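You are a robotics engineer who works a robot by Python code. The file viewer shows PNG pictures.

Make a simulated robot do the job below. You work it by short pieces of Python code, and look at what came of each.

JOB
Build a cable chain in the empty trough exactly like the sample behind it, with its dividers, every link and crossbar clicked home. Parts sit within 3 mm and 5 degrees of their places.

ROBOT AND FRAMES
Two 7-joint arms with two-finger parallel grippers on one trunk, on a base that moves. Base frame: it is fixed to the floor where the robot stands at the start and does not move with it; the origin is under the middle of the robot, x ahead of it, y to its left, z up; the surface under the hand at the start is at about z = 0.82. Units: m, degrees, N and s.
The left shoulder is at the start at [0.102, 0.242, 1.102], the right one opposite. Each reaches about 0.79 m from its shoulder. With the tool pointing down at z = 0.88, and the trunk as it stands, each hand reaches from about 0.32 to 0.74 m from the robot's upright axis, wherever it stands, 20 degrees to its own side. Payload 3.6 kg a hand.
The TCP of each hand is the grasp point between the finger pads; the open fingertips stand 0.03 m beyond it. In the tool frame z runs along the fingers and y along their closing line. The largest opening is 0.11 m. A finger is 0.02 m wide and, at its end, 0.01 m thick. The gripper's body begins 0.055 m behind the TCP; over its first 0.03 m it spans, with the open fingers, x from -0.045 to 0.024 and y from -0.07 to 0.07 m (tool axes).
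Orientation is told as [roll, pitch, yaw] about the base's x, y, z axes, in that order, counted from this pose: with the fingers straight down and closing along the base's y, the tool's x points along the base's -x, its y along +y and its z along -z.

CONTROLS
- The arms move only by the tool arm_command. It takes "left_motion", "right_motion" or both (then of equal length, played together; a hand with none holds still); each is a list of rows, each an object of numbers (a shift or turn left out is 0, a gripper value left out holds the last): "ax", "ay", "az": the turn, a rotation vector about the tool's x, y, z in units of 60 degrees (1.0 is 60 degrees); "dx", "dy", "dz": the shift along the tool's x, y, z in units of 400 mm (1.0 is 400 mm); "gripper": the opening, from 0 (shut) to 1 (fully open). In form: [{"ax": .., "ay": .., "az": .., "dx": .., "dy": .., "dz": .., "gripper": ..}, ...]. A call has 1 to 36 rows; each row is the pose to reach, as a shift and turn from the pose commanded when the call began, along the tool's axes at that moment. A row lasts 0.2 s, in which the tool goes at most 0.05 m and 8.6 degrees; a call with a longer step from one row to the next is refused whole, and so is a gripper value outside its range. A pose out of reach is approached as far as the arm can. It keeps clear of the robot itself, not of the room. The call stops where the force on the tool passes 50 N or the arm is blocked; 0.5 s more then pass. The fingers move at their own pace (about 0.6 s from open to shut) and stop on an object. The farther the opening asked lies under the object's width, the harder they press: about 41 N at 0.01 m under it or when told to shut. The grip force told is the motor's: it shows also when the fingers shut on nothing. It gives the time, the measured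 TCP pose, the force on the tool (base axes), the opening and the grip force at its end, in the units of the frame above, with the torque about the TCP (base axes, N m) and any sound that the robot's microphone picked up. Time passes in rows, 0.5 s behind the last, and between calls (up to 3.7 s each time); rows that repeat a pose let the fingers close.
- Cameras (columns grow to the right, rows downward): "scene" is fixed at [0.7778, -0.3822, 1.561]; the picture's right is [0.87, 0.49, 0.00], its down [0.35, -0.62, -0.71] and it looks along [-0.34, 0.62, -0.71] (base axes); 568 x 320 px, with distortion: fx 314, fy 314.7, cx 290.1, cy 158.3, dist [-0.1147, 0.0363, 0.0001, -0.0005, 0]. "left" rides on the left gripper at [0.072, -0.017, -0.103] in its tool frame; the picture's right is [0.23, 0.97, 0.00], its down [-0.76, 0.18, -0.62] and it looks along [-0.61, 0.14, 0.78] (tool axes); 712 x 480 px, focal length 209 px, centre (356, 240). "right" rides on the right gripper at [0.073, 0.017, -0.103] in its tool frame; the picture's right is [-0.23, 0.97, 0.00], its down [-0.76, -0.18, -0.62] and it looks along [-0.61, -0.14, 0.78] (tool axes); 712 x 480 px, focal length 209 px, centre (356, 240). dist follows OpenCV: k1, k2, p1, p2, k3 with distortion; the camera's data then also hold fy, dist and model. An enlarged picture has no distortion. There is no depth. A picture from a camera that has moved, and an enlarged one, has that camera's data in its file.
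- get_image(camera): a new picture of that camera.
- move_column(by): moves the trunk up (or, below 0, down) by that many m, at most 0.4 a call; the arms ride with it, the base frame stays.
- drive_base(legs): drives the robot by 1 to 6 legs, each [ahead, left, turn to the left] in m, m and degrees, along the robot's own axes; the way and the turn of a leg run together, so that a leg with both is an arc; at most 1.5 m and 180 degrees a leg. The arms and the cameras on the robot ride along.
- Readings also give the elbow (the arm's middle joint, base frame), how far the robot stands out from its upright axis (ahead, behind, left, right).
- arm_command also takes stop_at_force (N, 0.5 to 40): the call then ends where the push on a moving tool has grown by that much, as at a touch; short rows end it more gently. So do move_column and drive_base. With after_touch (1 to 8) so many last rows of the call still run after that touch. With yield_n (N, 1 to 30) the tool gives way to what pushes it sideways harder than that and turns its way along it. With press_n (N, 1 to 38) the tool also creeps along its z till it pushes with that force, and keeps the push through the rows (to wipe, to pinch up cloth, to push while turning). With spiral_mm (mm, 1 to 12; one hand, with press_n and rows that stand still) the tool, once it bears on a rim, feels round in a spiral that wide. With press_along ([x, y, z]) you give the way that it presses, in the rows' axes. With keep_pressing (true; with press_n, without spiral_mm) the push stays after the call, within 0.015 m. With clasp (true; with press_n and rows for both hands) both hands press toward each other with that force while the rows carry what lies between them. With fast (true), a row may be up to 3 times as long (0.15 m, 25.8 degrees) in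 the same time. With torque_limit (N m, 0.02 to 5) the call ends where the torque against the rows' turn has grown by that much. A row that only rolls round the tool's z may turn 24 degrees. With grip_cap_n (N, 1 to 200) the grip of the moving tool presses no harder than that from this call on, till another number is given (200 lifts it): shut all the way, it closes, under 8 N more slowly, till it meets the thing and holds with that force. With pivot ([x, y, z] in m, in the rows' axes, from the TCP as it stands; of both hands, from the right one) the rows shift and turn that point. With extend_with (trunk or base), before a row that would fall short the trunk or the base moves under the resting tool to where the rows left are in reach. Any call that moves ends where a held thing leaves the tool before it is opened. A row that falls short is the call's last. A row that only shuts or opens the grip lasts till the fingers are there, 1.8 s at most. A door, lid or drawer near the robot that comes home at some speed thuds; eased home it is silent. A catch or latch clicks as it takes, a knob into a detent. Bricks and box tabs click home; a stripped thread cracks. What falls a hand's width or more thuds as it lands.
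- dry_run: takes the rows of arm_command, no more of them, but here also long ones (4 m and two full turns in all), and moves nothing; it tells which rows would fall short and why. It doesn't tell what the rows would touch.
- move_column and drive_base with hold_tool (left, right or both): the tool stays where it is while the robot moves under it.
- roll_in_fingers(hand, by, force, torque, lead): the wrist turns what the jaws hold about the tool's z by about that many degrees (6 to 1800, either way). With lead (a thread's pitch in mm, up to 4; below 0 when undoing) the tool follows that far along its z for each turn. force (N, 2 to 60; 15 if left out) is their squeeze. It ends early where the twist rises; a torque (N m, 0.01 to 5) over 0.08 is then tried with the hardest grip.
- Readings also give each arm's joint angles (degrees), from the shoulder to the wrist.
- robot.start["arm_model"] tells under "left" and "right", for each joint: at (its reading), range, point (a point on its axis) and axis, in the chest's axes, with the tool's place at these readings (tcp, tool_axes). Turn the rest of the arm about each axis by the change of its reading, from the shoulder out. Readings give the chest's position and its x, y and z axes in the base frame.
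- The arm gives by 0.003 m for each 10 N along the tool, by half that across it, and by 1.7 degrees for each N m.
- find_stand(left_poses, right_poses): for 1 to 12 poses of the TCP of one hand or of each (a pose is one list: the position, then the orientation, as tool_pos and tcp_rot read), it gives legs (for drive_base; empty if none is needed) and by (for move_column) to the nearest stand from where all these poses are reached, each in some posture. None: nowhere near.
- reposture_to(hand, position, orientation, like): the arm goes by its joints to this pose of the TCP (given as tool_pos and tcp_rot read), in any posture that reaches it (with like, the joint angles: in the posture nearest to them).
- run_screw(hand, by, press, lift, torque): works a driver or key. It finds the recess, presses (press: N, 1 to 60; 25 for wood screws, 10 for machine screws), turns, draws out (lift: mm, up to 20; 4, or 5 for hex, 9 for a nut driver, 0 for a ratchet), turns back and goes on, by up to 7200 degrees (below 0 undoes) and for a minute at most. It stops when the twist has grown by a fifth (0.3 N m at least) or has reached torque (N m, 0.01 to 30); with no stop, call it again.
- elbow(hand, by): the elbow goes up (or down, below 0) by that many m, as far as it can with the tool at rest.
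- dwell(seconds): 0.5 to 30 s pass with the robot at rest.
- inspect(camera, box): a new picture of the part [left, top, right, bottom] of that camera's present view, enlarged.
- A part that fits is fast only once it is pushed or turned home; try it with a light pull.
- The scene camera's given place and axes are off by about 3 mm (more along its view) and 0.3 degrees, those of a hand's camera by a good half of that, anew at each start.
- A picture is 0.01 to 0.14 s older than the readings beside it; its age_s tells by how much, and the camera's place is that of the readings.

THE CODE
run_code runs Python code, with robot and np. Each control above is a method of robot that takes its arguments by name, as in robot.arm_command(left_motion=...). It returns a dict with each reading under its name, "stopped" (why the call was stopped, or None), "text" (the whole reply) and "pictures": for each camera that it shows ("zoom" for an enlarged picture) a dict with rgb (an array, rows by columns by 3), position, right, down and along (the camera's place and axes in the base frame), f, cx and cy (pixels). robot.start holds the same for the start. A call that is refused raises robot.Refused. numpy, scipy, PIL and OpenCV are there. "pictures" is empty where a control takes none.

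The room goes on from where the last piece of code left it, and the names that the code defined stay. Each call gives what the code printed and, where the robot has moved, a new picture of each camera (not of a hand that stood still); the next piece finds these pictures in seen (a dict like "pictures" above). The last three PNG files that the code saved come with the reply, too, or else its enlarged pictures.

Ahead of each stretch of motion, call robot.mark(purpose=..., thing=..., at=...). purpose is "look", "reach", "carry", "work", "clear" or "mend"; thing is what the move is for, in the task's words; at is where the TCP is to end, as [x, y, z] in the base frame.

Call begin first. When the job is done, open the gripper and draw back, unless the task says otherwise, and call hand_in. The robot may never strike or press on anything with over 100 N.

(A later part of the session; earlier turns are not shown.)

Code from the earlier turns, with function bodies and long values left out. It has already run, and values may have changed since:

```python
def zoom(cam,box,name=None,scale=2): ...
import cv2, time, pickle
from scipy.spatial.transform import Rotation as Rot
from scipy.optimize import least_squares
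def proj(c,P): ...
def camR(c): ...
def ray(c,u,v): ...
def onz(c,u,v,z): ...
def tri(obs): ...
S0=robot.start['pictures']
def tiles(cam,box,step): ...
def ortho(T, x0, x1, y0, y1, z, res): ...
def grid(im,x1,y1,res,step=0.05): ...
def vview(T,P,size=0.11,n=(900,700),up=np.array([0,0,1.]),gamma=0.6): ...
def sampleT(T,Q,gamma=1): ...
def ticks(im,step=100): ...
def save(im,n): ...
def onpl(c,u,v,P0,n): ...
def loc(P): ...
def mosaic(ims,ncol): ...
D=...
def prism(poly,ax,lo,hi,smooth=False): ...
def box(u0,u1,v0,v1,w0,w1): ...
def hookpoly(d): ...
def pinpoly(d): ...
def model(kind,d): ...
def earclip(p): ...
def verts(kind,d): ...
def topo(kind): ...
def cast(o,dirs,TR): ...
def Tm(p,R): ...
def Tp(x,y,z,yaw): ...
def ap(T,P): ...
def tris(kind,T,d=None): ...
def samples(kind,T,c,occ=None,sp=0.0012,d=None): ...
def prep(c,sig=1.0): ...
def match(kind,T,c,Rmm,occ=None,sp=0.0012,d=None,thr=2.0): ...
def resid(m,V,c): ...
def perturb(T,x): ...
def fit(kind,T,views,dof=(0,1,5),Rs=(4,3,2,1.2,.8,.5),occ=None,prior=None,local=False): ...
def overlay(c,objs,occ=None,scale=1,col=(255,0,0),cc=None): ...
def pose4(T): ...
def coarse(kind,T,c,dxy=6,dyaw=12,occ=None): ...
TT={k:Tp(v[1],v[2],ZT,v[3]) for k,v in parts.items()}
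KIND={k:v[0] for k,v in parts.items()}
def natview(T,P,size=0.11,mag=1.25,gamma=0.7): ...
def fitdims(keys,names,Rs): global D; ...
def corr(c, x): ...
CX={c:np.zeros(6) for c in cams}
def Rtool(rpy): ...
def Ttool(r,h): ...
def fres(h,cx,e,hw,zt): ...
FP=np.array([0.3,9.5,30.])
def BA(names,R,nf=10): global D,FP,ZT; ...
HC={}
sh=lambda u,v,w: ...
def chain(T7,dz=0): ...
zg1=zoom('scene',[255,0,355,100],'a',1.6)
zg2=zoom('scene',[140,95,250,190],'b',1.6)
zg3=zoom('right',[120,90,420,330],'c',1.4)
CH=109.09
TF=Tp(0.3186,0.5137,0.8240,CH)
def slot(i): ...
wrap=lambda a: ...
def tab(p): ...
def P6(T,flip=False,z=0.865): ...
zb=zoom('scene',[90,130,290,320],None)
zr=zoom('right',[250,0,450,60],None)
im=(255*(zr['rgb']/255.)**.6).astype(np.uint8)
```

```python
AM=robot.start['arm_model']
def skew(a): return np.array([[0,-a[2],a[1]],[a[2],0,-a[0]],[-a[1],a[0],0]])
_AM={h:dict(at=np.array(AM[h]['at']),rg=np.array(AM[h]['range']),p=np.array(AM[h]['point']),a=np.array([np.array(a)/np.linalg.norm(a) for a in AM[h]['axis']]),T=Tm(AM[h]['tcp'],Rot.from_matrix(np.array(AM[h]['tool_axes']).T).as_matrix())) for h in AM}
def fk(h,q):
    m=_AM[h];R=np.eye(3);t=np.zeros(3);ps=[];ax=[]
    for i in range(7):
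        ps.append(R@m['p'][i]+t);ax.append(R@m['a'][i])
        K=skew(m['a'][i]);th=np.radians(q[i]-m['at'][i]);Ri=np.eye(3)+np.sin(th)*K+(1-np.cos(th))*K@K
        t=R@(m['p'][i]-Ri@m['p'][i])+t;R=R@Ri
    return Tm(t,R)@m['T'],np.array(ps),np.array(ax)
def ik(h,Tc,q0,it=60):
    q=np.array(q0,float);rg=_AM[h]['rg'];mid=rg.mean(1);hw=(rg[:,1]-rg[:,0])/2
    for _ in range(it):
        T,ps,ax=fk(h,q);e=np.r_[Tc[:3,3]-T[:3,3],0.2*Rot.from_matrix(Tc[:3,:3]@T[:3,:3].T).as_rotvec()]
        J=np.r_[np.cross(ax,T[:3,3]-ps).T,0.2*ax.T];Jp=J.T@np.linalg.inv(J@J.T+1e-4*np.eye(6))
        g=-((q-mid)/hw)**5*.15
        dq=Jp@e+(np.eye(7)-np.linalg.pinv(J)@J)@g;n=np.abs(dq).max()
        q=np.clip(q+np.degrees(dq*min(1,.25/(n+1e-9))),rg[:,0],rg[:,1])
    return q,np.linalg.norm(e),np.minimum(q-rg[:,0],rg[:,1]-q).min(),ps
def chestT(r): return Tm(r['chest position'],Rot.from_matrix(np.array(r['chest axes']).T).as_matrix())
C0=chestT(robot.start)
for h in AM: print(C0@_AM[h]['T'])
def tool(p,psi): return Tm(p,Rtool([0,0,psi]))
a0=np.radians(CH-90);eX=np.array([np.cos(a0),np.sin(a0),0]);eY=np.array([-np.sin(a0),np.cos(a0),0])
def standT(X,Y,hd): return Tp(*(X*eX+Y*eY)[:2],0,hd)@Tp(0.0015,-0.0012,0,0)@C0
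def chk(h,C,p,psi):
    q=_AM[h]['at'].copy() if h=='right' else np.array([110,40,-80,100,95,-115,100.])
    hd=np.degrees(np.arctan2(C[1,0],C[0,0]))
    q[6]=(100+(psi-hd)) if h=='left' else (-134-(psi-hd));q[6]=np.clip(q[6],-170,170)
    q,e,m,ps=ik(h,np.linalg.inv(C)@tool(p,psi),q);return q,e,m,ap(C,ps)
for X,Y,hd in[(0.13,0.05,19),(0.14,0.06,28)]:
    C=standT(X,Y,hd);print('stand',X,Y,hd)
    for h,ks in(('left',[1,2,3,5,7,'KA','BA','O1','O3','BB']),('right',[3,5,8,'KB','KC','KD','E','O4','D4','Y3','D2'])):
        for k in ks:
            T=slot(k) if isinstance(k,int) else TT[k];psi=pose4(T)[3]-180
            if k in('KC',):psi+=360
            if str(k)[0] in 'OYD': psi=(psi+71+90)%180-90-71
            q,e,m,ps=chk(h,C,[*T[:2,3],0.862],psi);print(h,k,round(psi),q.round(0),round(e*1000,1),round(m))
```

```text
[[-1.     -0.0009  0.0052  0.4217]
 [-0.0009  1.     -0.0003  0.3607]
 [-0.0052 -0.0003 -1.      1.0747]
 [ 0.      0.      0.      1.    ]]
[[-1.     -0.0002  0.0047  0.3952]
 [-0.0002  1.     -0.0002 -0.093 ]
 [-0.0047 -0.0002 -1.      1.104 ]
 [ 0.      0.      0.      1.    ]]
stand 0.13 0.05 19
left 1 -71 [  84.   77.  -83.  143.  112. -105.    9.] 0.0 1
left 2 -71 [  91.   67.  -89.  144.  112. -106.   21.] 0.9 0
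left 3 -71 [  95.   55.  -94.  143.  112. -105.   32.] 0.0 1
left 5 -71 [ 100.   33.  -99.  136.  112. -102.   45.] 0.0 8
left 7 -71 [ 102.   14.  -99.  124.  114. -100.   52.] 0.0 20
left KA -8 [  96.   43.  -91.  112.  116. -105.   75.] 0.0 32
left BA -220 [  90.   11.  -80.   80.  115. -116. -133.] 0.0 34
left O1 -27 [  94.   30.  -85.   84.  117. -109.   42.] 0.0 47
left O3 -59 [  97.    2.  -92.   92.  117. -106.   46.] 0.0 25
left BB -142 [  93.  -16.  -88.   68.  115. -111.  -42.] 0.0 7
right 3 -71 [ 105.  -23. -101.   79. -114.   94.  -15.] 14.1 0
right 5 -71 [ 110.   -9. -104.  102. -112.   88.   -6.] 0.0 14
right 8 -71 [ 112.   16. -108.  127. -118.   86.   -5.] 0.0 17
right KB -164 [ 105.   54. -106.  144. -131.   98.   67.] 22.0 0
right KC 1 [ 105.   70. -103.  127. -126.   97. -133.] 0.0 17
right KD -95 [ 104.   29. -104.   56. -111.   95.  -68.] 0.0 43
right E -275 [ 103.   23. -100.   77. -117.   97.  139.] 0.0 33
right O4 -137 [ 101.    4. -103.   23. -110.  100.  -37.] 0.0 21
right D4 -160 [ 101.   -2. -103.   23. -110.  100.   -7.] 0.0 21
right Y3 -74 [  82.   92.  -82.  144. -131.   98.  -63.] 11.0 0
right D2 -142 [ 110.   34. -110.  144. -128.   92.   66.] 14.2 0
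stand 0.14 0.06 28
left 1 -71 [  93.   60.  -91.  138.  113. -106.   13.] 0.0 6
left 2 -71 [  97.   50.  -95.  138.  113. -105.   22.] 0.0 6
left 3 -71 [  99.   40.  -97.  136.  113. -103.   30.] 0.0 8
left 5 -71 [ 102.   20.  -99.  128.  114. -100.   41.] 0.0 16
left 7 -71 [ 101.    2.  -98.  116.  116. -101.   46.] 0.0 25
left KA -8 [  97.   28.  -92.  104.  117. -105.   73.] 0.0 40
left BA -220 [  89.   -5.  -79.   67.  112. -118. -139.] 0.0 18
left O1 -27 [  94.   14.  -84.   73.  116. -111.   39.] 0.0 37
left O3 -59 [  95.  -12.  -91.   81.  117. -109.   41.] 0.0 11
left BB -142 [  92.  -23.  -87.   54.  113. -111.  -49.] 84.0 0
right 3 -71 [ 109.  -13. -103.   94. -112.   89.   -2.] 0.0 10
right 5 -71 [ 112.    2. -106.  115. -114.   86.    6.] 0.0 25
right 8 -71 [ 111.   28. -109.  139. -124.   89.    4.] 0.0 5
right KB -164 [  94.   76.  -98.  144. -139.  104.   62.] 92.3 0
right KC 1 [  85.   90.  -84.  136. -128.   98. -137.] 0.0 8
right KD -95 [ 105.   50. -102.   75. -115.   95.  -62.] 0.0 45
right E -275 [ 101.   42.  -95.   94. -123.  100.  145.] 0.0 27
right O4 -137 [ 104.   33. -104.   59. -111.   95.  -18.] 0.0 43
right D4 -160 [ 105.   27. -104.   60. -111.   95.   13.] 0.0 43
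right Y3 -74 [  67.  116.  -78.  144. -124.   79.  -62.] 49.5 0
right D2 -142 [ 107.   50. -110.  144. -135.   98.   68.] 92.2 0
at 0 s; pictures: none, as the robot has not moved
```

```python
from scipy.interpolate import RegularGridInterpolator as RGI
xs=np.arange(0.2,0.8,.03);ys=np.arange(-0.6,0.3,.03);M=np.zeros((len(xs),len(ys)))
Cb=Tp(0.0015,-0.0012,0,0)@C0
t=time.time()
for i,x in enumerate(xs):
    for j,y in enumerate(ys):
        q0=_AM['right']['at'].copy();q0[6]=-30
        q,e,m,ps=ik('right',np.linalg.inv(Cb)@tool([x,y,0.87],-100),q0,25)
        M[i,j]=min(144-q[3],(q[3]-20)/2,(q[1]+15)/1.5)-e*1000
print(time.time()-t)
F_=RGI((xs,ys),M,bounds_error=False,fill_value=-50)
def marg(h,X,Y,hd,p):
    l=ap(np.linalg.inv(Tp(*(X*eX+Y*eY)[:2],0,hd)),np.array([*p[:2],0]));return float(F_([l[0],l[1]*(1 if h=='right' else -1)])[0])
def search(plan,Xs,Ys,Hs):
    o=[]
    for X in Xs:
        for Y in Ys:
            for hd in Hs:
                sm={(h,s):marg(h,X,Y,hd,slot(s)[:3,3]) for h in AM for s in set(s for k,s in plan)}
                ms=[max((min(marg(h,X,Y,hd,TT[k][:3,3]),sm[h,s]),h[0]) for h in AM) for k,s in plan]
                o.append((round(min(m for m,h in ms),1),round(X,2),round(Y,2),hd,[(k,h,round(m)) for (k,s),(m,h) in zip(plan,ms)]))
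    o.sort(key=lambda a:-a[0]);return o
planA=[('KA',1),('BA',2),('KB',3),('BB',4),('KC',5),('BC',6),('D1',1),('D2',3),('D3',5),('O1',1),('O2',3),('O3',5),('Y1',2),('Y2',4),('Y3',6)]
for o in search(planA,np.arange(0,.13,.02),np.arange(-.04,.21,.03),(5,12,19,26,33))[:5]: print(o)
planB=[('KD',7),('E',8),('D4',7),('O4',7)]
for o in search(planB,np.arange(.08,.19,.02),np.arange(-.1,.21,.03),(5,12,19,26,33))[:5]: print(o)
```

```text
22.140150785446167
(4.5, np.float64(0.04), np.float64(0.2), 26, [('KA', 'r', 8), ('BA', 'r', 13), ('KB', 'r', 13), ('BB', 'r', 24), ('KC', 'r', 24), ('BC', 'r', 19), ('D1', 'r', 8), ('D2', 'r', 4), ('D3', 'r', 24), ('O1', 'r', 6), ('O2', 'r', 19), ('O3', 'r', 24), ('Y1', 'r', 13), ('Y2', 'r', 24), ('Y3', 'r', 19)])
(3.9, np.float64(0.02), np.float64(0.2), 33, [('KA', 'r', 14), ('BA', 'r', 20), ('KB', 'r', 13), ('BB', 'r', 26), ('KC', 'r', 21), ('BC', 'r', 16), ('D1', 'r', 14), ('D2', 'r', 4), ('D3', 'r', 21), ('O1', 'r', 13), ('O2', 'r', 26), ('O3', 'r', 21), ('Y1', 'r', 20), ('Y2', 'r', 26), ('Y3', 'r', 16)])
(3.6, np.float64(0.0), np.float64(0.2), 33, [('KA', 'r', 15), ('BA', 'r', 20), ('KB', 'r', 17), ('BB', 'r', 29), ('KC', 'r', 25), ('BC', 'r', 20), ('D1', 'r', 15), ('D2', 'r', 8), ('D3', 'r', 25), ('O1', 'r', 4), ('O2', 'r', 26), ('O3', 'r', 25), ('Y1', 'r', 20), ('Y2', 'r', 25), ('Y3', 'r', 20)])
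(3.3, np.float64(0.06), np.float64(0.17), 19, [('KA', 'l', 17), ('BA', 'r', 3), ('KB', 'r', 9), ('BB', 'r', 14), ('KC', 'r', 20), ('BC', 'r', 25), ('D1', 'l', 6), ('D2', 'r', 5), ('D3', 'r', 19), ('O1', 'l', 8), ('O2', 'r', 9), ('O3', 'r', 20), ('Y1', 'r', 3), ('Y2', 'r', 14), ('Y3', 'r', 25)])
(3.2, np.float64(0.1), np.float64(0.2), 12, [('KA', 'l', 3), ('BA', 'l', 3), ('KB', 'r', 6), ('BB', 'r', 12), ('KC', 'r', 18), ('BC', 'r', 20), ('D1', 'l', 3), ('D2', 'r', 4), ('D3', 'r', 18), ('O1', 'l', 3), ('O2', 'l', 11), ('O3', 'r', 18), ('Y1', 'l', 3), ('Y2', 'r', 12), ('Y3', 'r', 20)])
(14.3, np.float64(0.14), np.float64(-0.04), 33, [('KD', 'r', 14), ('E', 'r', 16), ('D4', 'r', 14), ('O4', 'r', 14)])
(13.9, np.float64(0.12), np.float64(-0.04), 33, [('KD', 'r', 15), ('E', 'r', 19), ('D4', 'r', 14), ('O4', 'r', 15)])
(13.7, np.float64(0.12), np.float64(-0.01), 33, [('KD', 'r', 18), ('E', 'r', 14), ('D4', 'r', 16), ('O4', 'r', 18)])
(13.0, np.float64(0.16), np.float64(-0.04), 33, [('KD', 'r', 13), ('E', 'r', 14), ('D4', 'r', 13), ('O4', 'r', 13)])
(12.7, np.float64(0.14), np.float64(0.02), 26, [('KD', 'r', 16), ('E', 'r', 13), ('D4', 'r', 15), ('O4', 'r', 16)])
at 0 s; pictures: none, as the robot has not moved
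```

```python
zc=corr(zb,CX['s'])
for n,uv in dict(stoolbase=(300,400),stoolbase2=(240,345),leg=(385,350),leg2=(340,370)).items(): print(n,onz(zc,uv[0]/2,uv[1]/2,0.0))
print('table leg',onz(zr,357,403,0),onz(zr,322,430,0),tab(onz(zr,357,403,0)),tab(onz(zr,322,430,0)))
print('wheel',onz(zr,178,85,0.05),onz(zr,265,115,0.05),onz(zr,580,15,0.05))
src2=r'''
ST=dict(cmd=None,last=None,gap=1.0)
LOG=[]
def show(r,tag=''):
    print(tag,'t=%.1f'%r['clock'],'pos',np.array(r['right_tool_pos']),'rot',r['right_tcp_rot'],'F',r['right_contact_force'],'M',r['right_ft_torque'],'gap',r['right_finger_gap'],'grip',r['right_finger_force'],'| stopped:',r['stopped'])
    known=('clock','left_','right_','trunk travel','robot x','stands out','chest ')
    for l in r['text'].split('\n'):
        if l.strip() and not l.startswith(known): print('   >>',l)
def meas(r=None):
    r=r or ST['last'];return Ttool(r,'right')
def torow(T0,T,g=None):
    d=np.linalg.inv(T0)@T;rv=np.degrees(Rot.from_matrix(d[:3,:3]).as_rotvec())/60;s=d[:3,3]/.4
    row=dict(ax=float(rv[0]),ay=float(rv[1]),az=float(rv[2]),dx=float(s[0]),dy=float(s[1]),dz=float(s[2]))
    if g is not None: row['gripper']=float(np.clip(g/0.11,0,1))
    return row
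def run(poses,gaps=None,tag='',**kw):
    T0=ST['cmd'];rows=[torow(T0,T,None if gaps is None else gaps[i]) for i,T in enumerate(poses)]
    r=robot.arm_command(right_motion=rows,**kw);ST['last']=r;LOG.append((tag,{k:v for k,v in r.items() if k!='pictures'}))
    if r['stopped'] or 'press_n' in kw: ST['cmd']=meas(r)
    else: ST['cmd']=poses[-1].copy()
    show(r,tag);return r
def dry(poses):
    return robot.dry_run(right_motion=[torow(ST['cmd'],T) for T in poses])['text']
def psi_of(T): return np.degrees(np.arctan2(-T[1,0],-T[0,0]))
def unw(a,ref): return ref+wrap(a-ref)
def arc(T0,T1,dpsi,up0=0.0,zc=None,vmax=0.04,wmax=8.0,nmin=4):
    # flowing path: rises, crosses at height zc, sinks; turns by dpsi on the way
    p0=T0[:3,3];p1=T1[:3,3];zc=max(p0[2],p1[2]) if zc is None else zc
    s=np.linspace(0,1,400);sm=lambda x:(lambda y:y*y*(3-2*y))(np.clip(x,0,1))
    dxy=np.linalg.norm((p1-p0)[:2]);h0=zc-p0[2];h1=zc-p1[2]
    a=0.25 if h0>1e-4 else 0;b=0.2 if h1>1e-4 else 0
    a0=a*(min(up0/h0,.8) if h0>1e-4 else 0)
    hxy=sm((s-a0)/(1-a0-b*.3))
    z=p0[2]+h0*(np.sin(np.clip(s/max(a*1.5,1e-6),0,1)*np.pi/2))-h1*(1-np.sin(np.clip((1-s)/max(b*1.5,1e-6),0,1)*np.pi/2))
    z[0]=p0[2];z[-1]=p1[2]
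    P=np.c_[p0[None,:2]+(p1-p0)[None,:2]*hxy[:,None],z];ang=dpsi*hxy
    c=np.r_[0,np.cumsum(np.maximum(np.linalg.norm(np.diff(P,axis=0),axis=1)/vmax,np.abs(np.diff(ang))/wmax))]
    n=max(int(np.ceil(c[-1]))+2,nmin)
    w=np.ones(n);w[0]=.5;w[-1]=.35;w[-2]=.75;tt=np.cumsum(w)/w.sum()*c[-1]
    Rz=lambda d:Rot.from_euler('z',d,degrees=True).as_matrix()
    res=Rot.from_matrix(T1[:3,:3]@(Rz(dpsi)@T0[:3,:3]).T).as_rotvec();out=[]
    for t_ in tt:
        k=np.interp(t_,c,np.arange(len(s)));f=lambda v:np.interp(k,np.arange(len(s)),v)
        out.append(Tm([f(P[:,i]) for i in range(3)],Rot.from_rotvec(res*f(hxy)).as_matrix()@Rz(f(ang))@T0[:3,:3]))
    out[-1]=T1.copy();return out
def line(T0,T1,n,ease=True):
    rv=Rot.from_matrix(T1[:3,:3]@T0[:3,:3].T).as_rotvec();o=[]
    for i in range(1,n+1):
        s=i/n
        if ease: s=np.sin(s*np.pi/2)
        o.append(Tm(T0[:3,3]+(T1[:3,3]-T0[:3,3])*s,Rot.from_rotvec(rv*s).as_matrix()@T0[:3,:3]))
    return o
def up(T,dz): T=T.copy();T[2,3]+=dz;return T
def hcorr(c,Tt,h='right'):
    R=Tt[:3,:3];return corr(c,np.r_[R@HC[h][:3],R@HC[h][3:]])
def look(P,size=0.1,cam='right',gamma=.7,base=None):
    # enlarged picture(s) of the hand camera round a point, as one straight view (uncorrected camera)
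    c0=base or ST['last']['pictures'][cam];P=np.array(P,float)
    a=P-c0['position'];Dd=np.linalg.norm(a);a/=Dd;r_=np.cross(c0['down'],a);r_/=np.linalg.norm(r_);d_=np.cross(a,r_)
    q=proj(c0,np.array([P+size/2*(i*r_+j*d_) for i in(-1,1) for j in(-1,1)]));H,W=c0['rgb'].shape[:2]
    b=[max(q[:,0].min()-2,0),max(q[:,1].min()-2,0),min(q[:,0].max()+2,W),min(q[:,1].max()+2,H)]
    z=zoom(cam,b);z['rgb0']=z['rgb'];z['rgb']=(255*(z['rgb']/255.)**gamma).astype(np.uint8);return z
'''
open('lib2.py','w').write(src2);exec(src2)
```

```text
stoolbase [-0.5266 -0.1707  0.    ]
stoolbase2 [-0.7117 -0.1531  0.    ]
leg [-0.4782 -0.0334  0.    ]
leg2 [-0.5148 -0.099   0.    ]
table leg [ 0.4695 -0.1383  0.    ] [ 0.4904 -0.195   0.    ] [ 0.3985 -0.2843] [ 0.3996 -0.3447]
wheel [ 0.1294 -0.2532  0.05  ] [ 0.1732 -0.1682  0.05  ] [0.1769 0.1771 0.05  ]
at 0 s; pictures: none, as the robot has not moved
```

```python
robot.mark(purpose='reach',thing='first black link',at=[0.5025,0.4106,0.863])
r=robot.drive_base(legs=[[0.0,0.2,33]]);ST['last']=r;print(r['text']);ST['cmd']=meas(r)
print(tab(r['robot x, y, heading']))
```

```text
clock: 2.3
left_tool_pos: [0.1003, 0.7267, 1.0721]
left_tcp_rot: [-0.1, 0.0, 33.7]
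left_contact_force: [-1.0, -0.2, 0.5]
left_ft_torque: [-0.03, -0.01, -0.01]
left_finger_gap: 0.1102
left_finger_force: 0.1
left_joint angles: [127.1, 72.2, -86.4, 113.5, 164.6, -143.6, 101.6]
left_elbow: [-0.1702, 0.7492, 1.1535]
right_tool_pos: [0.3286, 0.3331, 1.1019]
right_tcp_rot: [0.0, 0.1, 33.5]
right_contact_force: [-0.1, -0.3, -0.8]
right_ft_torque: [-0.01, -0.02, 0.01]
right_finger_gap: 0.1101
right_finger_force: 0.0
right_joint angles: [136.5, 30.3, -90.2, 112.9, -95.4, 115.2, -134.5]
right_elbow: [0.4324, 0.0619, 1.2567]
trunk travel left (down, up): [-0.22, 0.543]
robot x, y, heading: [-0.0575, 0.1846, 33.8]
stands out: [0.482, 0.312, 0.597, 0.431]
chest position: [0.0172, 0.237, 1.1074]
chest axes: [[0.8101, 0.5375, -0.2342], [-0.5531, 0.8331, -0.0008], [0.1947, 0.1302, 0.9722]]
[0.006  0.1933]
at 2 s; pictures: scene, right, left
```

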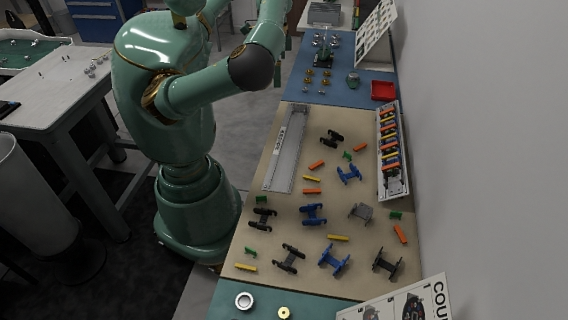

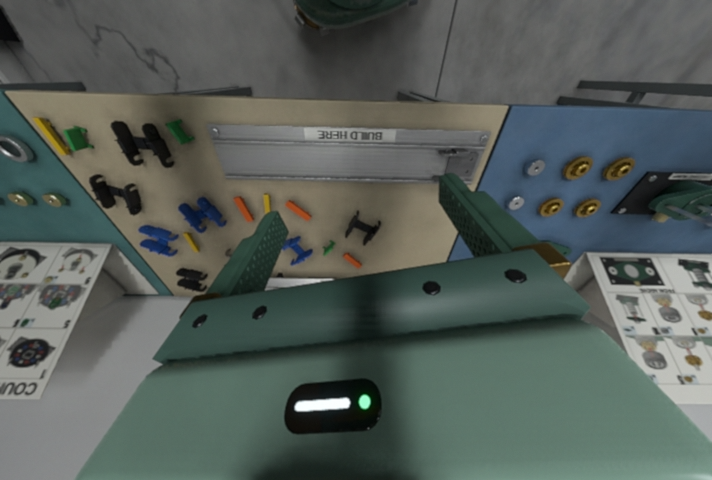

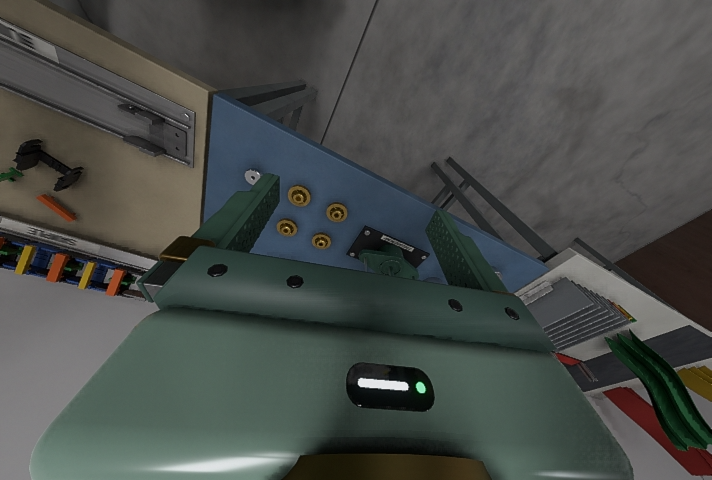

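```python
CAL=[]   # (tool pose, view, kind, key) for later hand-eye refinement
def obs(k,T,size=None,dof=(0,1,5),Rs=(2.5,1.5,1,.6),occ=None,kind=None,keep=True,cs=False,cam='right'):
    kind=kind or KIND[k];size=size or (.11 if kind in 'KBEF' else .08)
    z=look(T[:3,3]+[0,0,.012],size,cam=cam);Tt=Ttool(ST['last'],cam);c=hcorr(z,Tt,cam)
    T1=coarse(kind,T,c,dxy=4,dyaw=3,occ=occ) if cs else T
    T2,info=fit(kind,T1,[c],dof=dof,Rs=Rs,occ=occ)
    d=(pose4(T2)-pose4(T))*[1000,1000,1000,1];d[3]=wrap(d[3]);print('obs',k,d.round(2),info)
    if keep and cam=='right': CAL.append(dict(Tt=Tt,z=z,kind=kind,key=k,T=T2,occ=occ))
    return T2,c
for k in('KA','KB','KC','BB','O2','Y3','D2'): obs(k,TT[k],cs=True,keep=False)
obs('F',TF,kind='F',cam='left',cs=True);obs('KA',TT['KA'],cam='left',cs=True)
def grasp_pose(k,tipz,flip=False):
    p=pose4(TT[k]);return tool([p[0],p[1],p[2]+tipz+0.03],p[3]-180+(180 if flip else 0))
G=grasp_pose('KA',0.011);H=up(G,0.04)
path=arc(ST['cmd'],H,wrap(psi_of(H)-psi_of(ST['cmd'])));print(len(path))
print(dry(path+[G,up(G,.05),tool([*slot(1)[:2,3],.91],-71),tool([*slot(1)[:2,3],.86],-71)]))
```

```text
Traceback (most recent call last):
  File "code27", line 11, in <module>
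    for k in('KA','KB','KC','BB','O2','Y3','D2'): obs(k,TT[k],cs=True,keep=False)
                                                  ~~~^^^^^^^^^^^^^^^^^^^^^^^^^^^^
  File "code27", line 5, in obs
    z=look(T[:3,3]+[0,0,.012],size,cam=cam);Tt=Ttool(ST['last'],cam);c=hcorr(z,Tt,cam)
KeyError: 'right'
at 2 s; pictures: none, as the robot has not moved
```

```python
print(ST['last']['pictures'].keys(),seen.keys())
ST['last']['pictures']=dict(seen)
for k in('KA','KB','KC','BB','O2','Y3','D2'): obs(k,TT[k],cs=True,keep=False)
obs('F',TF,kind='F',cam='left',cs=True);obs('KA',TT['KA'],cam='left',cs=True)
def grasp_pose(k,tipz,flip=False):
    p=pose4(TT[k]);return tool([p[0],p[1],p[2]+tipz+0.03],p[3]-180+(180 if flip else 0))
G=grasp_pose('KA',0.011);H=up(G,0.04)
path=arc(ST['cmd'],H,wrap(psi_of(H)-psi_of(ST['cmd'])));print(len(path))
print(dry(path+[G,up(G,.05),tool([*slot(1)[:2,3],.91],-71),tool([*slot(1)[:2,3],.86],-71)]))
```

```text
dict_keys([]) dict_keys(['scene', 'right', 'left'])
obs KA [ 0.53 -0.74  0.    0.03] {'n': 772, 'inl': 589, 'med': 0.128}
obs KB [0.35 0.4  0.   0.02] {'n': 695, 'inl': 372, 'med': 0.232}
obs KC [ 0.31  0.26  0.   -0.13] {'n': 723, 'inl': 426, 'med': 0.201}
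obs BB [ 0.12  0.05  0.   -0.08] {'n': 686, 'inl': 466, 'med': 0.164}
obs O2 [ 0.33 -0.32  0.    0.08] {'n': 162, 'inl': 151, 'med': 0.054}
obs Y3 [0.29 0.48 0.   0.13] {'n': 192, 'inl': 116, 'med': 0.173}
obs D2 [0.44 0.42 0.   0.01] {'n': 157, 'inl': 114, 'med': 0.126}
obs F [ 0.92 -1.91  0.    0.03] {'n': 546, 'inl': 375, 'med': 0.133}
obs KA [ 0.92 -1.49  0.    0.  ] {'n': 735, 'inl': 412, 'med': 0.189}
12
every row is in reach
at 2 s; pictures: scene, 125_zoom.png, 126_zoom.png, 127_zoom.png
```

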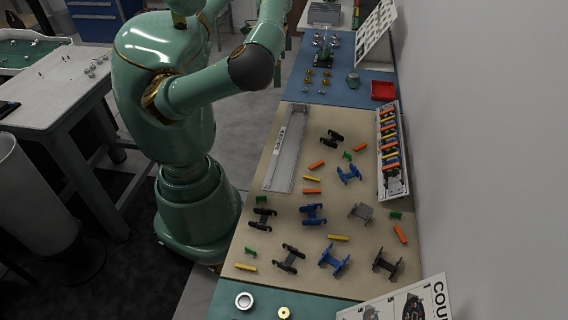

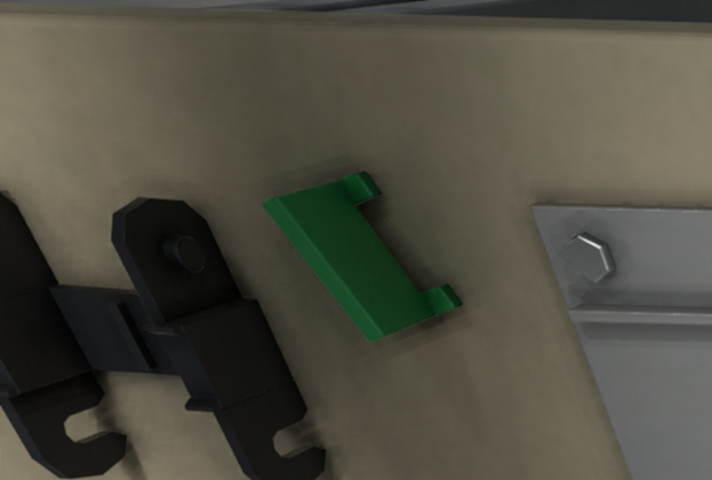

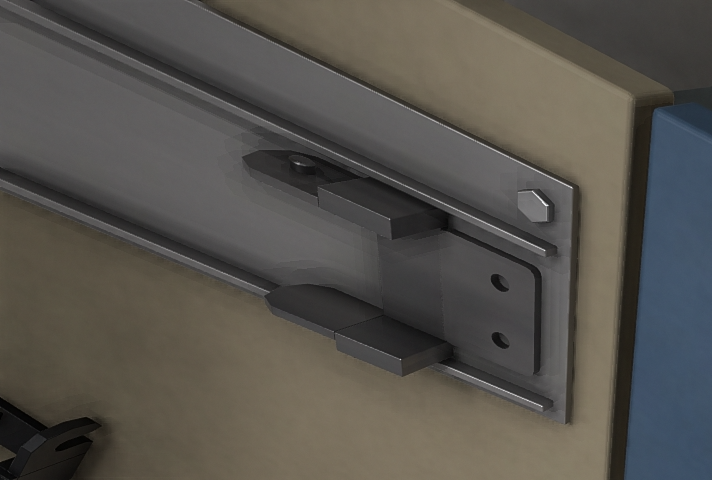

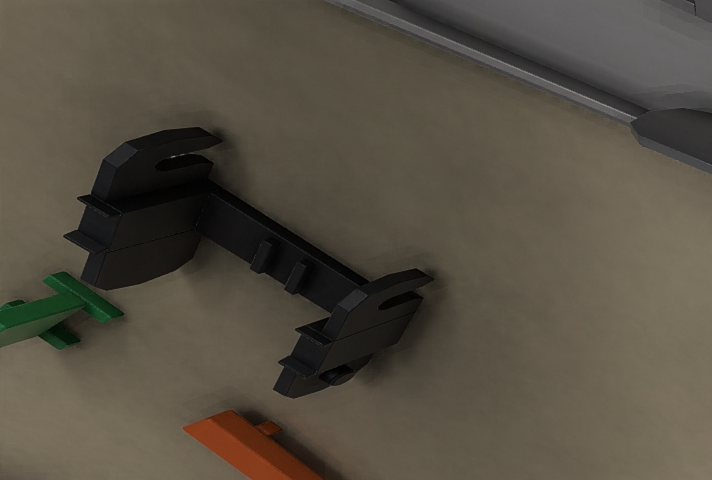

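```python
TIP=dict(K=.011,B=.011,E=.011,D=.013,O=.0058,Y=.0058);UO=dict(K=.007,B=.007,E=.005,D=0,O=0,Y=0)
OPEN=dict(K=.072,B=.072,E=.072,D=.018,O=.070,Y=.070)
def grasp_pose(k,flip=False):
    kd=KIND[k];p=pose4(TT[k]@sh(UO[kd]*1000,0,0));return tool([p[0],p[1],p[2]+TIP[kd]+0.03],p[3]-180+(180 if flip else 0))
def fingers(Tt,gap):
    # rough finger solids for occlusion / clearance
    o=[]
    for s in(1,-1):
        V=[]
        for z,hw,t in((.030,.0100,.0105),(-.03,.0150,.0165)):
            V+=[(x*hw,s*(gap/2+y*t),z) for x,y in((-1,0),(1,0),(1,1),(-1,1))]
        V=ap(Tt,np.array(V));o+=[V[[0,1,2]],V[[0,2,3]]]
        for i in range(4):
            j=(i+1)%4;o+=[V[[i,j,4+j]],V[[i,4+j,4+i]]]
    return np.array(o)
def surf(kind,T):
    V=ap(T,verts(kind,D));E=topo(kind)[0];s=np.linspace(0,1,12)[None,:,None]
    return (V[E[:,0]][:,None]*(1-s)+V[E[:,1]][:,None]*s).reshape(-1,3)
def clearance(k,G,gap):
    best=(1,None)
    for j in TT:
        if j==k or np.linalg.norm(TT[j][:2,3]-G[:2,3])>.15: continue
        P=ap(np.linalg.inv(G),surf(KIND[j],TT[j]));P=P[P[:,2]<.033]
        if not len(P): continue
        dx=np.maximum(np.abs(P[:,0])-.012,0);ay=np.abs(P[:,1]);dy=np.maximum(np.maximum(gap/2-ay,ay-gap/2-.013),0)
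        d=np.hypot(dx,dy).min()
        if d<best[0]: best=(round(d,4),j)
    return best
for k in TT: print(k,clearance(k,grasp_pose(k),OPEN[KIND[k]]),end='; ')
def hover(k,flip=False,zc=None,up0=0.0,g0=None,psi=None,pre=[],pregap=[]):
    G=grasp_pose(k,flip);H=G.copy();H[2,3]=0.902
    T0=pre[-1] if pre else ST['cmd'];a0=unw(psi_of(T0),-100);a1=unw(psi_of(H),-100) if psi is None else unw(psi_of(H),psi)
    path=arc(T0,H,a1-a0,up0=up0,zc=zc)
    g0=g0 or ST['last']['right_finger_gap'];g1=OPEN[KIND[k]];n=len(path)
    gaps=[g0+(g1-g0)*np.clip((i+1-.25*n)/(.5*n),0,1) for i in range(n)]
    robot.mark(purpose='reach',thing=NAME[KIND[k]],at=[float(v) for v in G[:3,3]])
    return run(pre+path,pregap+gaps,'hover '+k)
NAME=dict(K='black link',B='blue link',E='end bracket',D='divider',O='orange crossbar',Y='yellow crossbar')
print();r=hover('KA')
print('track err',((np.linalg.inv(ST['cmd'])@meas())[:3,3]*1000), r['pictures'].keys(), r['right_joint angles'])
T,c=obs('KA',TT['KA'],occ=fingers(meas(),r['right_finger_gap']));save(overlay(c,[('K',T)],fingers(meas(),r['right_finger_gap'])),'a')
```

```text
KA (np.float64(0.0615), 'O2'); BA (np.float64(0.0447), 'Y1'); BB (np.float64(0.0217), 'Y2'); BC (np.float64(0.0257), 'Y2'); KB (np.float64(0.0223), 'D2'); KC (np.float64(0.0418), 'Y3'); KD (np.float64(0.0474), 'BC'); E (np.float64(0.0379), 'D4'); O1 (np.float64(0.0142), 'D1'); O2 (np.float64(0.0106), 'Y1'); O3 (np.float64(0.0251), 'Y1'); O4 (np.float64(0.0087), 'D4'); Y1 (np.float64(0.0197), 'O3'); Y2 (np.float64(0.0223), 'BC'); Y3 (np.float64(0.0199), 'KC'); D1 (np.float64(0.0198), 'O1'); D2 (np.float64(0.0155), 'KB'); D3 (np.float64(0.0147), 'Y3'); D4 (np.float64(0.0108), 'O4'); 
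hover KA t=5.6 pos [0.4956 0.4123 0.9018] rot [-0.2, -0.2, -7.4] F [0.5, -0.4, 0.3] M [0.01, 0.02, 0.03] gap 0.0721 grip 0.0 | stopped: None
   >> right joints allow a turn about the tool's z of: [310.0, -60.0]
track err [0.1079 0.7056 0.2   ] dict_keys([]) [111.6, 23.1, -104.3, 81.6, -110.3, 96.3, -111.4]
Traceback (most recent call last):
  File "code29", line 42, in <module>
    T,c=obs('KA',TT['KA'],occ=fingers(meas(),r['right_finger_gap']));save(overlay(c,[('K',T)],fingers(meas(),r['right_finger_gap'])),'a')
        ~~~^^^^^^^^^^^^^^^^^^^^^^^^^^^^^^^^^^^^^^^^^^^^^^^^^^^^^^^^^
  File "code27", line 5, in obs
    z=look(T[:3,3]+[0,0,.012],size,cam=cam);Tt=Ttool(ST['last'],cam);c=hcorr(z,Tt,cam)
KeyError: 'right'
at 6 s; pictures: scene, right
```

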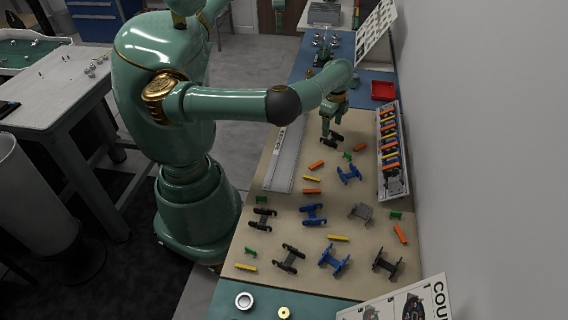

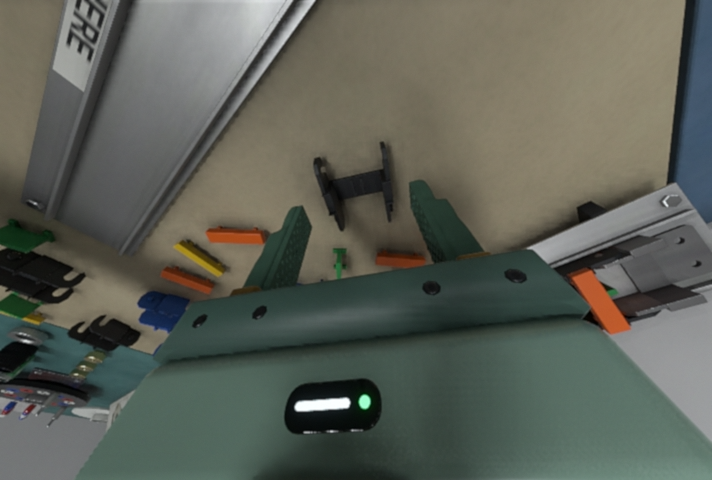

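```python
def camT(c): return Tm(c['position'],camR(c).T)
def pic(cam='right'):
    P=ST['last']['pictures']
    if cam not in P:
        g=robot.get_image(camera=cam);P[cam]=g['pictures'][cam]
    return P[cam]
_look=look
def look(P,size=0.1,cam='right',gamma=.7): return _look(P,size,cam,gamma,base=pic(cam))
g=robot.get_image(camera='right');print(g.keys(),g['text'])
print(np.linalg.inv(meas())@camT(pic()));print(np.linalg.inv(Ttool(robot.start,'right'))@camT(S0['right']))
oc=fingers(meas(),r['right_finger_gap'])
T,c=obs('KA',TT['KA'],occ=oc);save(overlay(c,[('K',T)],oc),'a')
T6,info=fit('K',T,[c],dof=range(6),Rs=(1,.6),occ=oc);print(pose4(T6)-pose4(TT['KA']),Rot.from_matrix(T6[:3,:3]).as_euler('xyz',degrees=True),info)
for k in('O2','O1','D1'): obs(k,TT[k],occ=oc,keep=False)
```

```text
dict_keys(['stopped', 'text', 'taken', 'pictures']) taken
[[-0.2287 -0.762  -0.6059  0.0731]
 [ 0.9735 -0.1789 -0.1426  0.016 ]
 [ 0.0002 -0.6224  0.7827 -0.1043]
 [ 0.      0.      0.      1.    ]]
[[-0.2284 -0.7614 -0.6067  0.0736]
 [ 0.9736 -0.1795 -0.1412  0.0175]
 [-0.0014 -0.623   0.7823 -0.1048]
 [ 0.      0.      0.      1.    ]]
obs KA [ 0.04 -1.74  0.    0.03] {'n': 519, 'inl': 403, 'med': 0.11}
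[ 0.0003 -0.0019 -0.0006  0.075 ] [  0.0679   0.1149 172.3247] {'n': 518, 'inl': 417, 'med': 0.085}
obs O2 [ 0.14 -1.61  0.    0.15] {'n': 189, 'inl': 178, 'med': 0.068}
obs O1 [-0.1  -2.06  0.   -0.05] {'n': 199, 'inl': 145, 'med': 0.094}
obs D1 [-0.07 -1.64  0.   -0.06] {'n': 111, 'inl': 101, 'med': 0.069}
at 6 s; pictures: a.png
```

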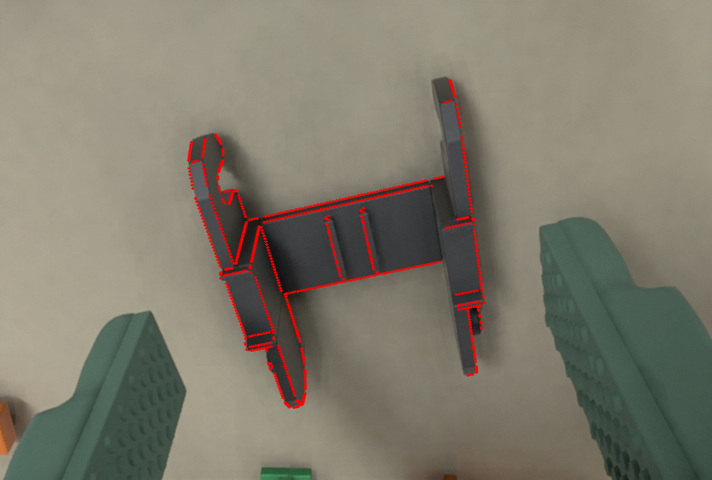

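```python
print(r['text'])
pl=pic('left');print(pl['position'],pl['right'],pl['along'])
print(np.linalg.inv(Ttool(r,'left'))@camT(pl));print(np.linalg.inv(Ttool(robot.start,'left'))@camT(S0['left']))
T,c=obs('F',TF,kind='F',cam='left',cs=True)
print(pic()['position'],CAL[-1]['z']['position'])
save(np.zeros((8,8,3),np.uint8),'a')
```

```text
clock: 5.6
left_tool_pos: [0.1018, 0.7256, 1.0734]
left_tcp_rot: [0.0, 0.0, 33.7]
left_contact_force: [0.5, -1.4, 0.1]
left_ft_torque: [-0.03, -0.01, -0.01]
left_finger_gap: 0.1102
left_finger_force: 0.0
left_joint angles: [127.1, 72.2, -86.4, 113.5, 164.6, -143.6, 101.6]
left_elbow: [-0.1702, 0.7492, 1.1535]
right_tool_pos: [0.4956, 0.4123, 0.9018]
right_tcp_rot: [-0.2, -0.2, -7.4]
right_contact_force: [0.5, -0.4, 0.3]
right_ft_torque: [0.01, 0.02, 0.03]
right_finger_gap: 0.0721
right_finger_force: 0.0
right_joint angles: [111.6, 23.1, -104.3, 81.6, -110.3, 96.3, -111.4]
right_elbow: [0.4627, 0.125, 1.1392]
right joints allow a turn about the tool's z of: [310.0, -60.0]
trunk travel left (down, up): [-0.22, 0.543]
robot x, y, heading: [-0.0573, 0.1843, 33.7]
stands out: [0.64, 0.312, 0.597, 0.411]
chest position: [0.0183, 0.2358, 1.1061]
chest axes: [[0.8104, 0.5371, -0.2341], [-0.5525, 0.8335, -0.0001], [0.1951, 0.1294, 0.9722]]
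[0.0509 0.6707 1.1772] [-0.7291  0.6845  0.0001] [ 0.426   0.4538 -0.7827]
[[ 0.2268 -0.7623 -0.6062  0.0728]
 [ 0.974   0.1774  0.1412 -0.0174]
 [-0.0001 -0.6224  0.7827 -0.1038]
 [ 0.      0.      0.      1.    ]]
[[ 0.2262 -0.7621 -0.6066  0.0719]
 [ 0.9741  0.1774  0.1404 -0.0169]
 [ 0.0006 -0.6227  0.7825 -0.1023]
 [ 0.      0.      0.      1.    ]]
obs F [ 3.05 -1.9   0.    0.16] {'n': 546, 'inl': 336, 'med': 0.196}
[0.4249 0.438  1.0058] [0.4249 0.438  1.0058]
at 6 s; pictures: a.png
```

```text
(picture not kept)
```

```python
MOUNT=np.linalg.inv(Ttool(robot.start,'right'))@camT(corr(S0['right'],CX['r']));print(MOUNT)
def setcam(z,Tc):
    c=dict(z);c['position']=Tc[:3,3].copy();c['right'],c['down'],c['along']=Tc[:3,0].copy(),Tc[:3,1].copy(),Tc[:3,2].copy();return c
# fingertip corners at this opening, in tool frame
ims=[];FV2={}
for s in(-1,1):
    Pt=np.array([0,s*.036,.027]);z=look(ap(camT(pic())@np.linalg.inv(MOUNT),Pt),.04,gamma=1)
    v=vview([setcam(z,MOUNT)],Pt,0.028,(560,560),up=np.array([1.,0,0]),gamma=.7);FV2[s]=v;im=ticks(v['rgb'],40)
    for sx in(1,-1):
        p=proj(v,np.array([sx*FP[1],s*(36.05+FP[0]),FP[2]])/1000);print(s,sx,p);cv2.circle(im,(int(p[0]),int(p[1])),2,(255,0,0),-1)
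    ims.append(im)
save(mosaic(ims,2),'a')
```

```text
[[-0.2289 -0.7599 -0.6085  0.0718]
 [ 0.9735 -0.1805 -0.1408  0.0158]
 [-0.0028 -0.6245  0.781  -0.1004]
 [ 0.      0.      0.      1.    ]]
-1 1 [282.4517  78.1052]
-1 -1 [282.3159 418.7834]
1 1 [291.1337  79.1353]
1 -1 [290.4546 415.127 ]
at 6 s; pictures: a.png
```

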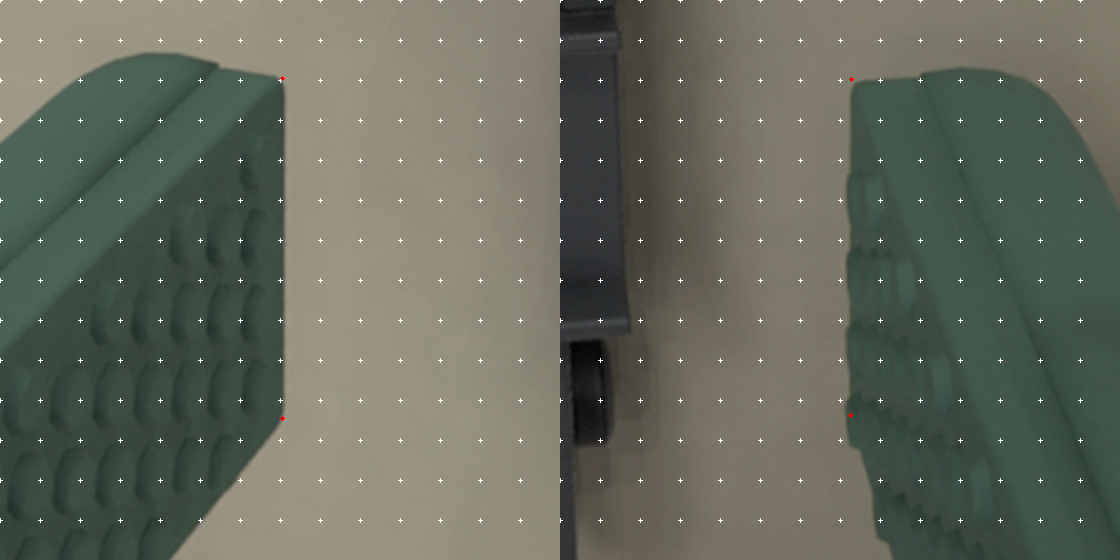

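```python
src3=r'''
TT['F']=TF.copy();KIND['F']='F'
NOM=Tm([0.0733,0.0170,-0.1040],MOUNT[:3,:3])
def hand_occ(Tt,gap):
    o=list(fingers(Tt,gap))
    q=ap(Tt,np.array([(-.2,-.08,-.053),(.0255,-.08,-.053),(.0255,.08,-.053),(-.2,.08,-.053)]));o+=[q[[0,1,2]],q[[0,2,3]]]
    for s in(1,-1):
        V=[]
        for z in(.008,-.055): V+=[(x*(.0125 if z>0 else .019),s*(gap/2+y*.019),z) for x,y in((-1,0),(1,0),(1,1),(-1,1))]
        V=ap(Tt,np.array(V));o+=[V[[0,1,2]],V[[0,2,3]]]
        for i in range(4):
            j=(i+1)%4;o+=[V[[i,j,4+j]],V[[i,4+j,4+i]]]
    return np.array(o)
def cam_guess():
    Ta=hcorr(pic(),meas());Ta=camT(Ta);Tb=meas()@MOUNT
    T=Ta.copy();T[:3,3]=(Ta[:3,3]+Tb[:3,3])/2
    T[:3,:3]=Rot.from_rotvec(Rot.from_matrix(Tb[:3,:3]@Ta[:3,:3].T).as_rotvec()/2).as_matrix()@Ta[:3,:3];return T
def lookT(Tc,T,kind):
    V=ap(T,verts(kind,D));P=(V.min(0)+V.max(0))/2;size=dict(K=.095,B=.095,E=.095,F=.095,D=.055,O=.07,Y=.07)[kind]
    return look(ap(camT(pic())@np.linalg.inv(Tc),P),size)
def others_occ(k,Tc,skip=()):
    P=TT[k][:3,3];o=[tris(KIND[j],TT[j]) for j in TT if j!=k and j not in skip and np.linalg.norm(TT[j][:2,3]-P[:2])<.085]
    return np.concatenate(o) if o else np.zeros((0,3,3))
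def localize(must=(),held=None,nmax=4,skip=(),Rs=(2.0,1.2,.7,.5),quiet=False):
    gap=ST['last']['right_finger_gap'];Tc0=cam_guess();Tt=Tc0@np.linalg.inv(MOUNT);skip=tuple(skip)+((held[0],) if held else ())
    def hocc(Tc):
        Tt=Tc@np.linalg.inv(MOUNT);o=hand_occ(Tt,gap)
        return np.concatenate([o,tris(KIND[held[0]],Tt@held[1])]) if held else o
    c0=setcam(pic(),Tc0);sc=[]
    for k in TT:
        if k in skip: continue
        v=TT[k][:3,3]-Tc0[:3,3];dd=np.linalg.norm(v)
        if dd>.33 or v@Tc0[:3,2]<.35*dd: continue
        n=len(samples(KIND[k],TT[k],c0,np.concatenate([hocc(Tc0),others_occ(k,Tc0,skip)]),.003)[0])
        if n>12 or k in must: sc.append((1e6 if k in must else n/dd**2,k))
    ks=[k for s,k in sorted(sc,reverse=True)[:max(nmax,len(must))]]
    Z={k:lookT(Tc0,TT[k],KIND[k]) for k in ks};Tc=Tc0
    for z in Z.values(): prep(z,1.3)
    for R in Rs:
        ms={k:match(KIND[k],TT[k],setcam(Z[k],Tc),R,np.concatenate([hocc(Tc),others_occ(k,Tc,skip)])) for k in ks}
        ms={k:m for k,m in ms.items() if m is not None and len(m['I'])};Vs={k:ap(TT[k],verts(KIND[k],D)) for k in ms}
        x0=np.r_[(Tc[:3,3]-Tc0[:3,3])*1000,np.degrees(Rot.from_matrix(Tc[:3,:3]@Tc0[:3,:3].T).as_rotvec())]
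        def f(x):
            T=perturb(Tc0,x);o=[x/np.array([1.2,1.2,1.2,.12,.12,.2])*.35]
            for k,m in ms.items():
                r=resid(m,Vs[k],setcam(Z[k],T))*m['w'];s=R/4;o.append(np.sign(r)*s*np.sqrt(np.log1p((r/s)**2)))
            return np.concatenate(o)
        x=least_squares(f,x0,max_nfev=25).x;Tc=perturb(Tc0,x)
    st={k:(int((np.abs(resid(m,Vs[k],setcam(Z[k],Tc)))<.25).sum()),m['N']) for k,m in ms.items()}
    Tt=Tc@np.linalg.inv(MOUNT);e=np.linalg.inv(ST['cmd'])@Tt
    if not quiet: print('loc',x.round(2),st,'| tool-vs-cmd mm',(e[:3,3]*1000).round(2),'deg',np.degrees(Rot.from_matrix(e[:3,:3]).as_rotvec()).round(2))
    L=dict(Tc=Tc,Tt=Tt,Z={k:setcam(z,Tc) for k,z in Z.items()},hocc=hocc(Tc),skip=skip);ST['L']=L;return L
def refine(k,L,dof=(0,1,5),Rs=(1.5,1,.6),set_=True):
    if k not in L['Z']: L['Z'][k]=setcam(lookT(L['Tc'],TT[k],KIND[k]),L['Tc']);prep(L['Z'][k],1.3)
    occ=np.concatenate([L['hocc'],others_occ(k,L['Tc'],L['skip'])])
    T,info=fit(KIND[k],TT[k],[L['Z'][k]],dof=dof,Rs=Rs,occ=occ);e=np.linalg.inv(TT[k])@T
    print('  refine',k,'uvw mm',(e[:3,3]*1000).round(2),'deg',np.degrees(Rot.from_matrix(e[:3,:3]).as_rotvec()).round(2),info)
    if set_: TT[k]=T
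    return T,overlay(L['Z'][k],[(KIND[k],T)],occ)
def inhand(k,Hg,Rs=(2.5,1.5,1,.6),dof=range(6)):
    # pose of the held part in the tool frame
    Tc=cam_guess();Tt=Tc@np.linalg.inv(MOUNT);z=setcam(lookT(Tc,Tt@Hg,KIND[k]),MOUNT);prep(z,1.3)
    occ=hand_occ(np.eye(4),ST['last']['right_finger_gap']+.001)
    H=Hg;V0=verts(KIND[k],D)
    for R in Rs:
        m=match(KIND[k],H,z,R,occ);e=np.linalg.inv(Hg)@H;x0=np.r_[e[:3,3]*1000,np.degrees(Rot.from_matrix(e[:3,:3]).as_rotvec())]
        def f(x):
            r=resid(m,ap(Hg@perturb(np.eye(4),x),V0),z)*m['w'];s=R/4
            return np.r_[x/np.array([1,.5,.8,.5,2,.7])*.2,np.sign(r)*s*np.sqrt(np.log1p((r/s)**2))]
        x=least_squares(f,x0,max_nfev=30).x;H=Hg@perturb(np.eye(4),x)
    r=np.abs(resid(m,ap(H,V0),z));print('inhand',k,x.round(2),'inl',int((r<.25).sum()),'/',m['N'],'origin',(H[:3,3]*1000).round(2))
    return H,overlay(z,[(KIND[k],H)],occ)
'''
open('lib3.py','w').write(src3);exec(src3)
t=time.time();L=localize(must=['KA']);T,im=refine('KA',L);save(im,'a');print(time.time()-t,L['Tt'][:3,3],meas()[:3,3])
```

```text
loc [ 0.04  0.69  0.42  0.1   0.08 -0.01] {'KA': (410, 518), 'O2': (148, 156), 'Y1': (133, 168), 'D1': (70, 73)} | tool-vs-cmd mm [0.13 0.68 0.18] deg [ 0.16 -0.08 -0.33]
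  refine KA uvw mm [-0.01  0.01  0.  ] deg [0.   0.   0.06] {'n': 518, 'inl': 412, 'med': 0.082}
6.380711793899536 [0.4956 0.4123 0.9018] [0.4956 0.4123 0.9018]
at 6 s; pictures: a.png
```

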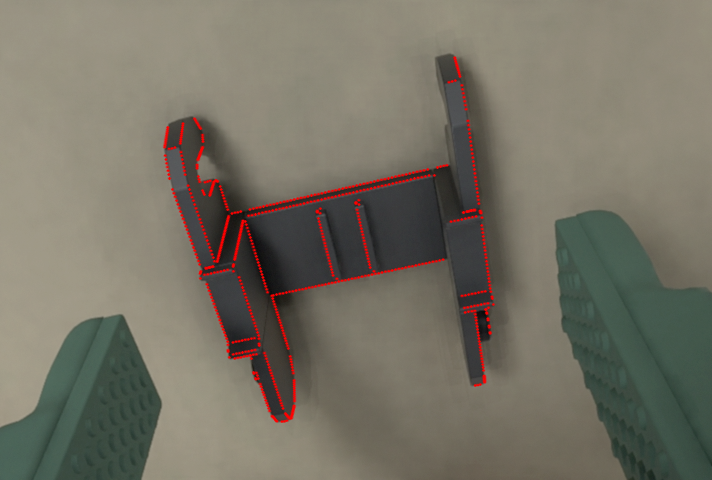

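```python
WID=dict(K=.056,B=.056,E=.056,D=.0046,O=.0555,Y=.0555)
def grab(k,L,flip=False):
    kd=KIND[k];ST['cmd']=L['Tt'].copy();G=grasp_pose(k,flip);path=line(ST['cmd'],G,5)+[G]
    g=max(WID[kd]-.013,0)
    r=run(path+[G,G],[OPEN[kd]]*len(path)+[g,g],'grab '+k)
    ST['held']=(k,np.linalg.inv(G)@TT[k]);return r
def target(k,i):
    kd=KIND[k];T=slot(i) if kd in 'KBE' else TT[LINK[i]]
    if kd in 'OY': T=T@sh(0,0,26-D['bh'])
    return T
LINK={0:'F'}
def carry(k,i,hov,flip=False,psi=None,zc=None):
    H=ST['held'][1];Tg=target(k,i)
    if flip: Tg=Tg@Tp(0,0,0,180)
    Tt=Tg@np.linalg.inv(H);Hv=up(Tt,hov);a0=unw(psi_of(ST['cmd']),ST.get('psi',-100));a1=unw(psi_of(Hv),-100 if psi is None else psi)
    path=arc(ST['cmd'],Hv,a1-a0,up0=.030,zc=zc or Hv[2,3]+.006)
    robot.mark(purpose='carry',thing=NAME[KIND[k]],at=[float(v) for v in Tt[:3,3]])
    return run(path,None,'carry '+k)
r=grab('KA',L)
assert not r['stopped'] and .050<r['right_finger_gap']<.058
r=carry('KA',1,.034)
H,im1=inhand('KA',ST['held'][1]);ST['held']=('KA',H)
L=localize(must=['F'],held=ST['held']);T,im2=refine('F',L,set_=False)
save(mosaic([im1,im2],2),'a')
```

```text
grab KA t=7.5 pos [0.4969 0.41   0.8608] rot [0.2, 0.3, -8.0] F [-0.2, -0.1, 1.0] M [0.02, -0.03, 0.0] gap 0.0551 grip 40.9 | stopped: None
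   >> right joints allow a turn about the tool's z of: [300.0, -60.0]
carry KA t=10.2 pos [0.3295 0.4768 0.9006] rot [0.0, 0.1, -71.3] F [0.1, 0.7, -0.8] M [0.02, -0.02, 0.01] gap 0.0551 grip 40.7 | stopped: None
   >> right joints allow a turn about the tool's z of: [220.0, -150.0]
inhand KA [ 0.  0.  0.  0.  0. -0.] inl 300 / 501 origin [-7. -0. 41.]
loc [-0.26  0.62 -0.66 -0.02 -0.    0.02] {'F': (210, 318)} | tool-vs-cmd mm [ 0.48 -2.24 -0.17] deg [0.04 0.15 0.36]
  refine F uvw mm [-0.02  0.    0.  ] deg [ 0.  0. -0.] {'n': 317, 'inl': 211, 'med': 0.144}
at 10 s; pictures: scene, right, a.png
```

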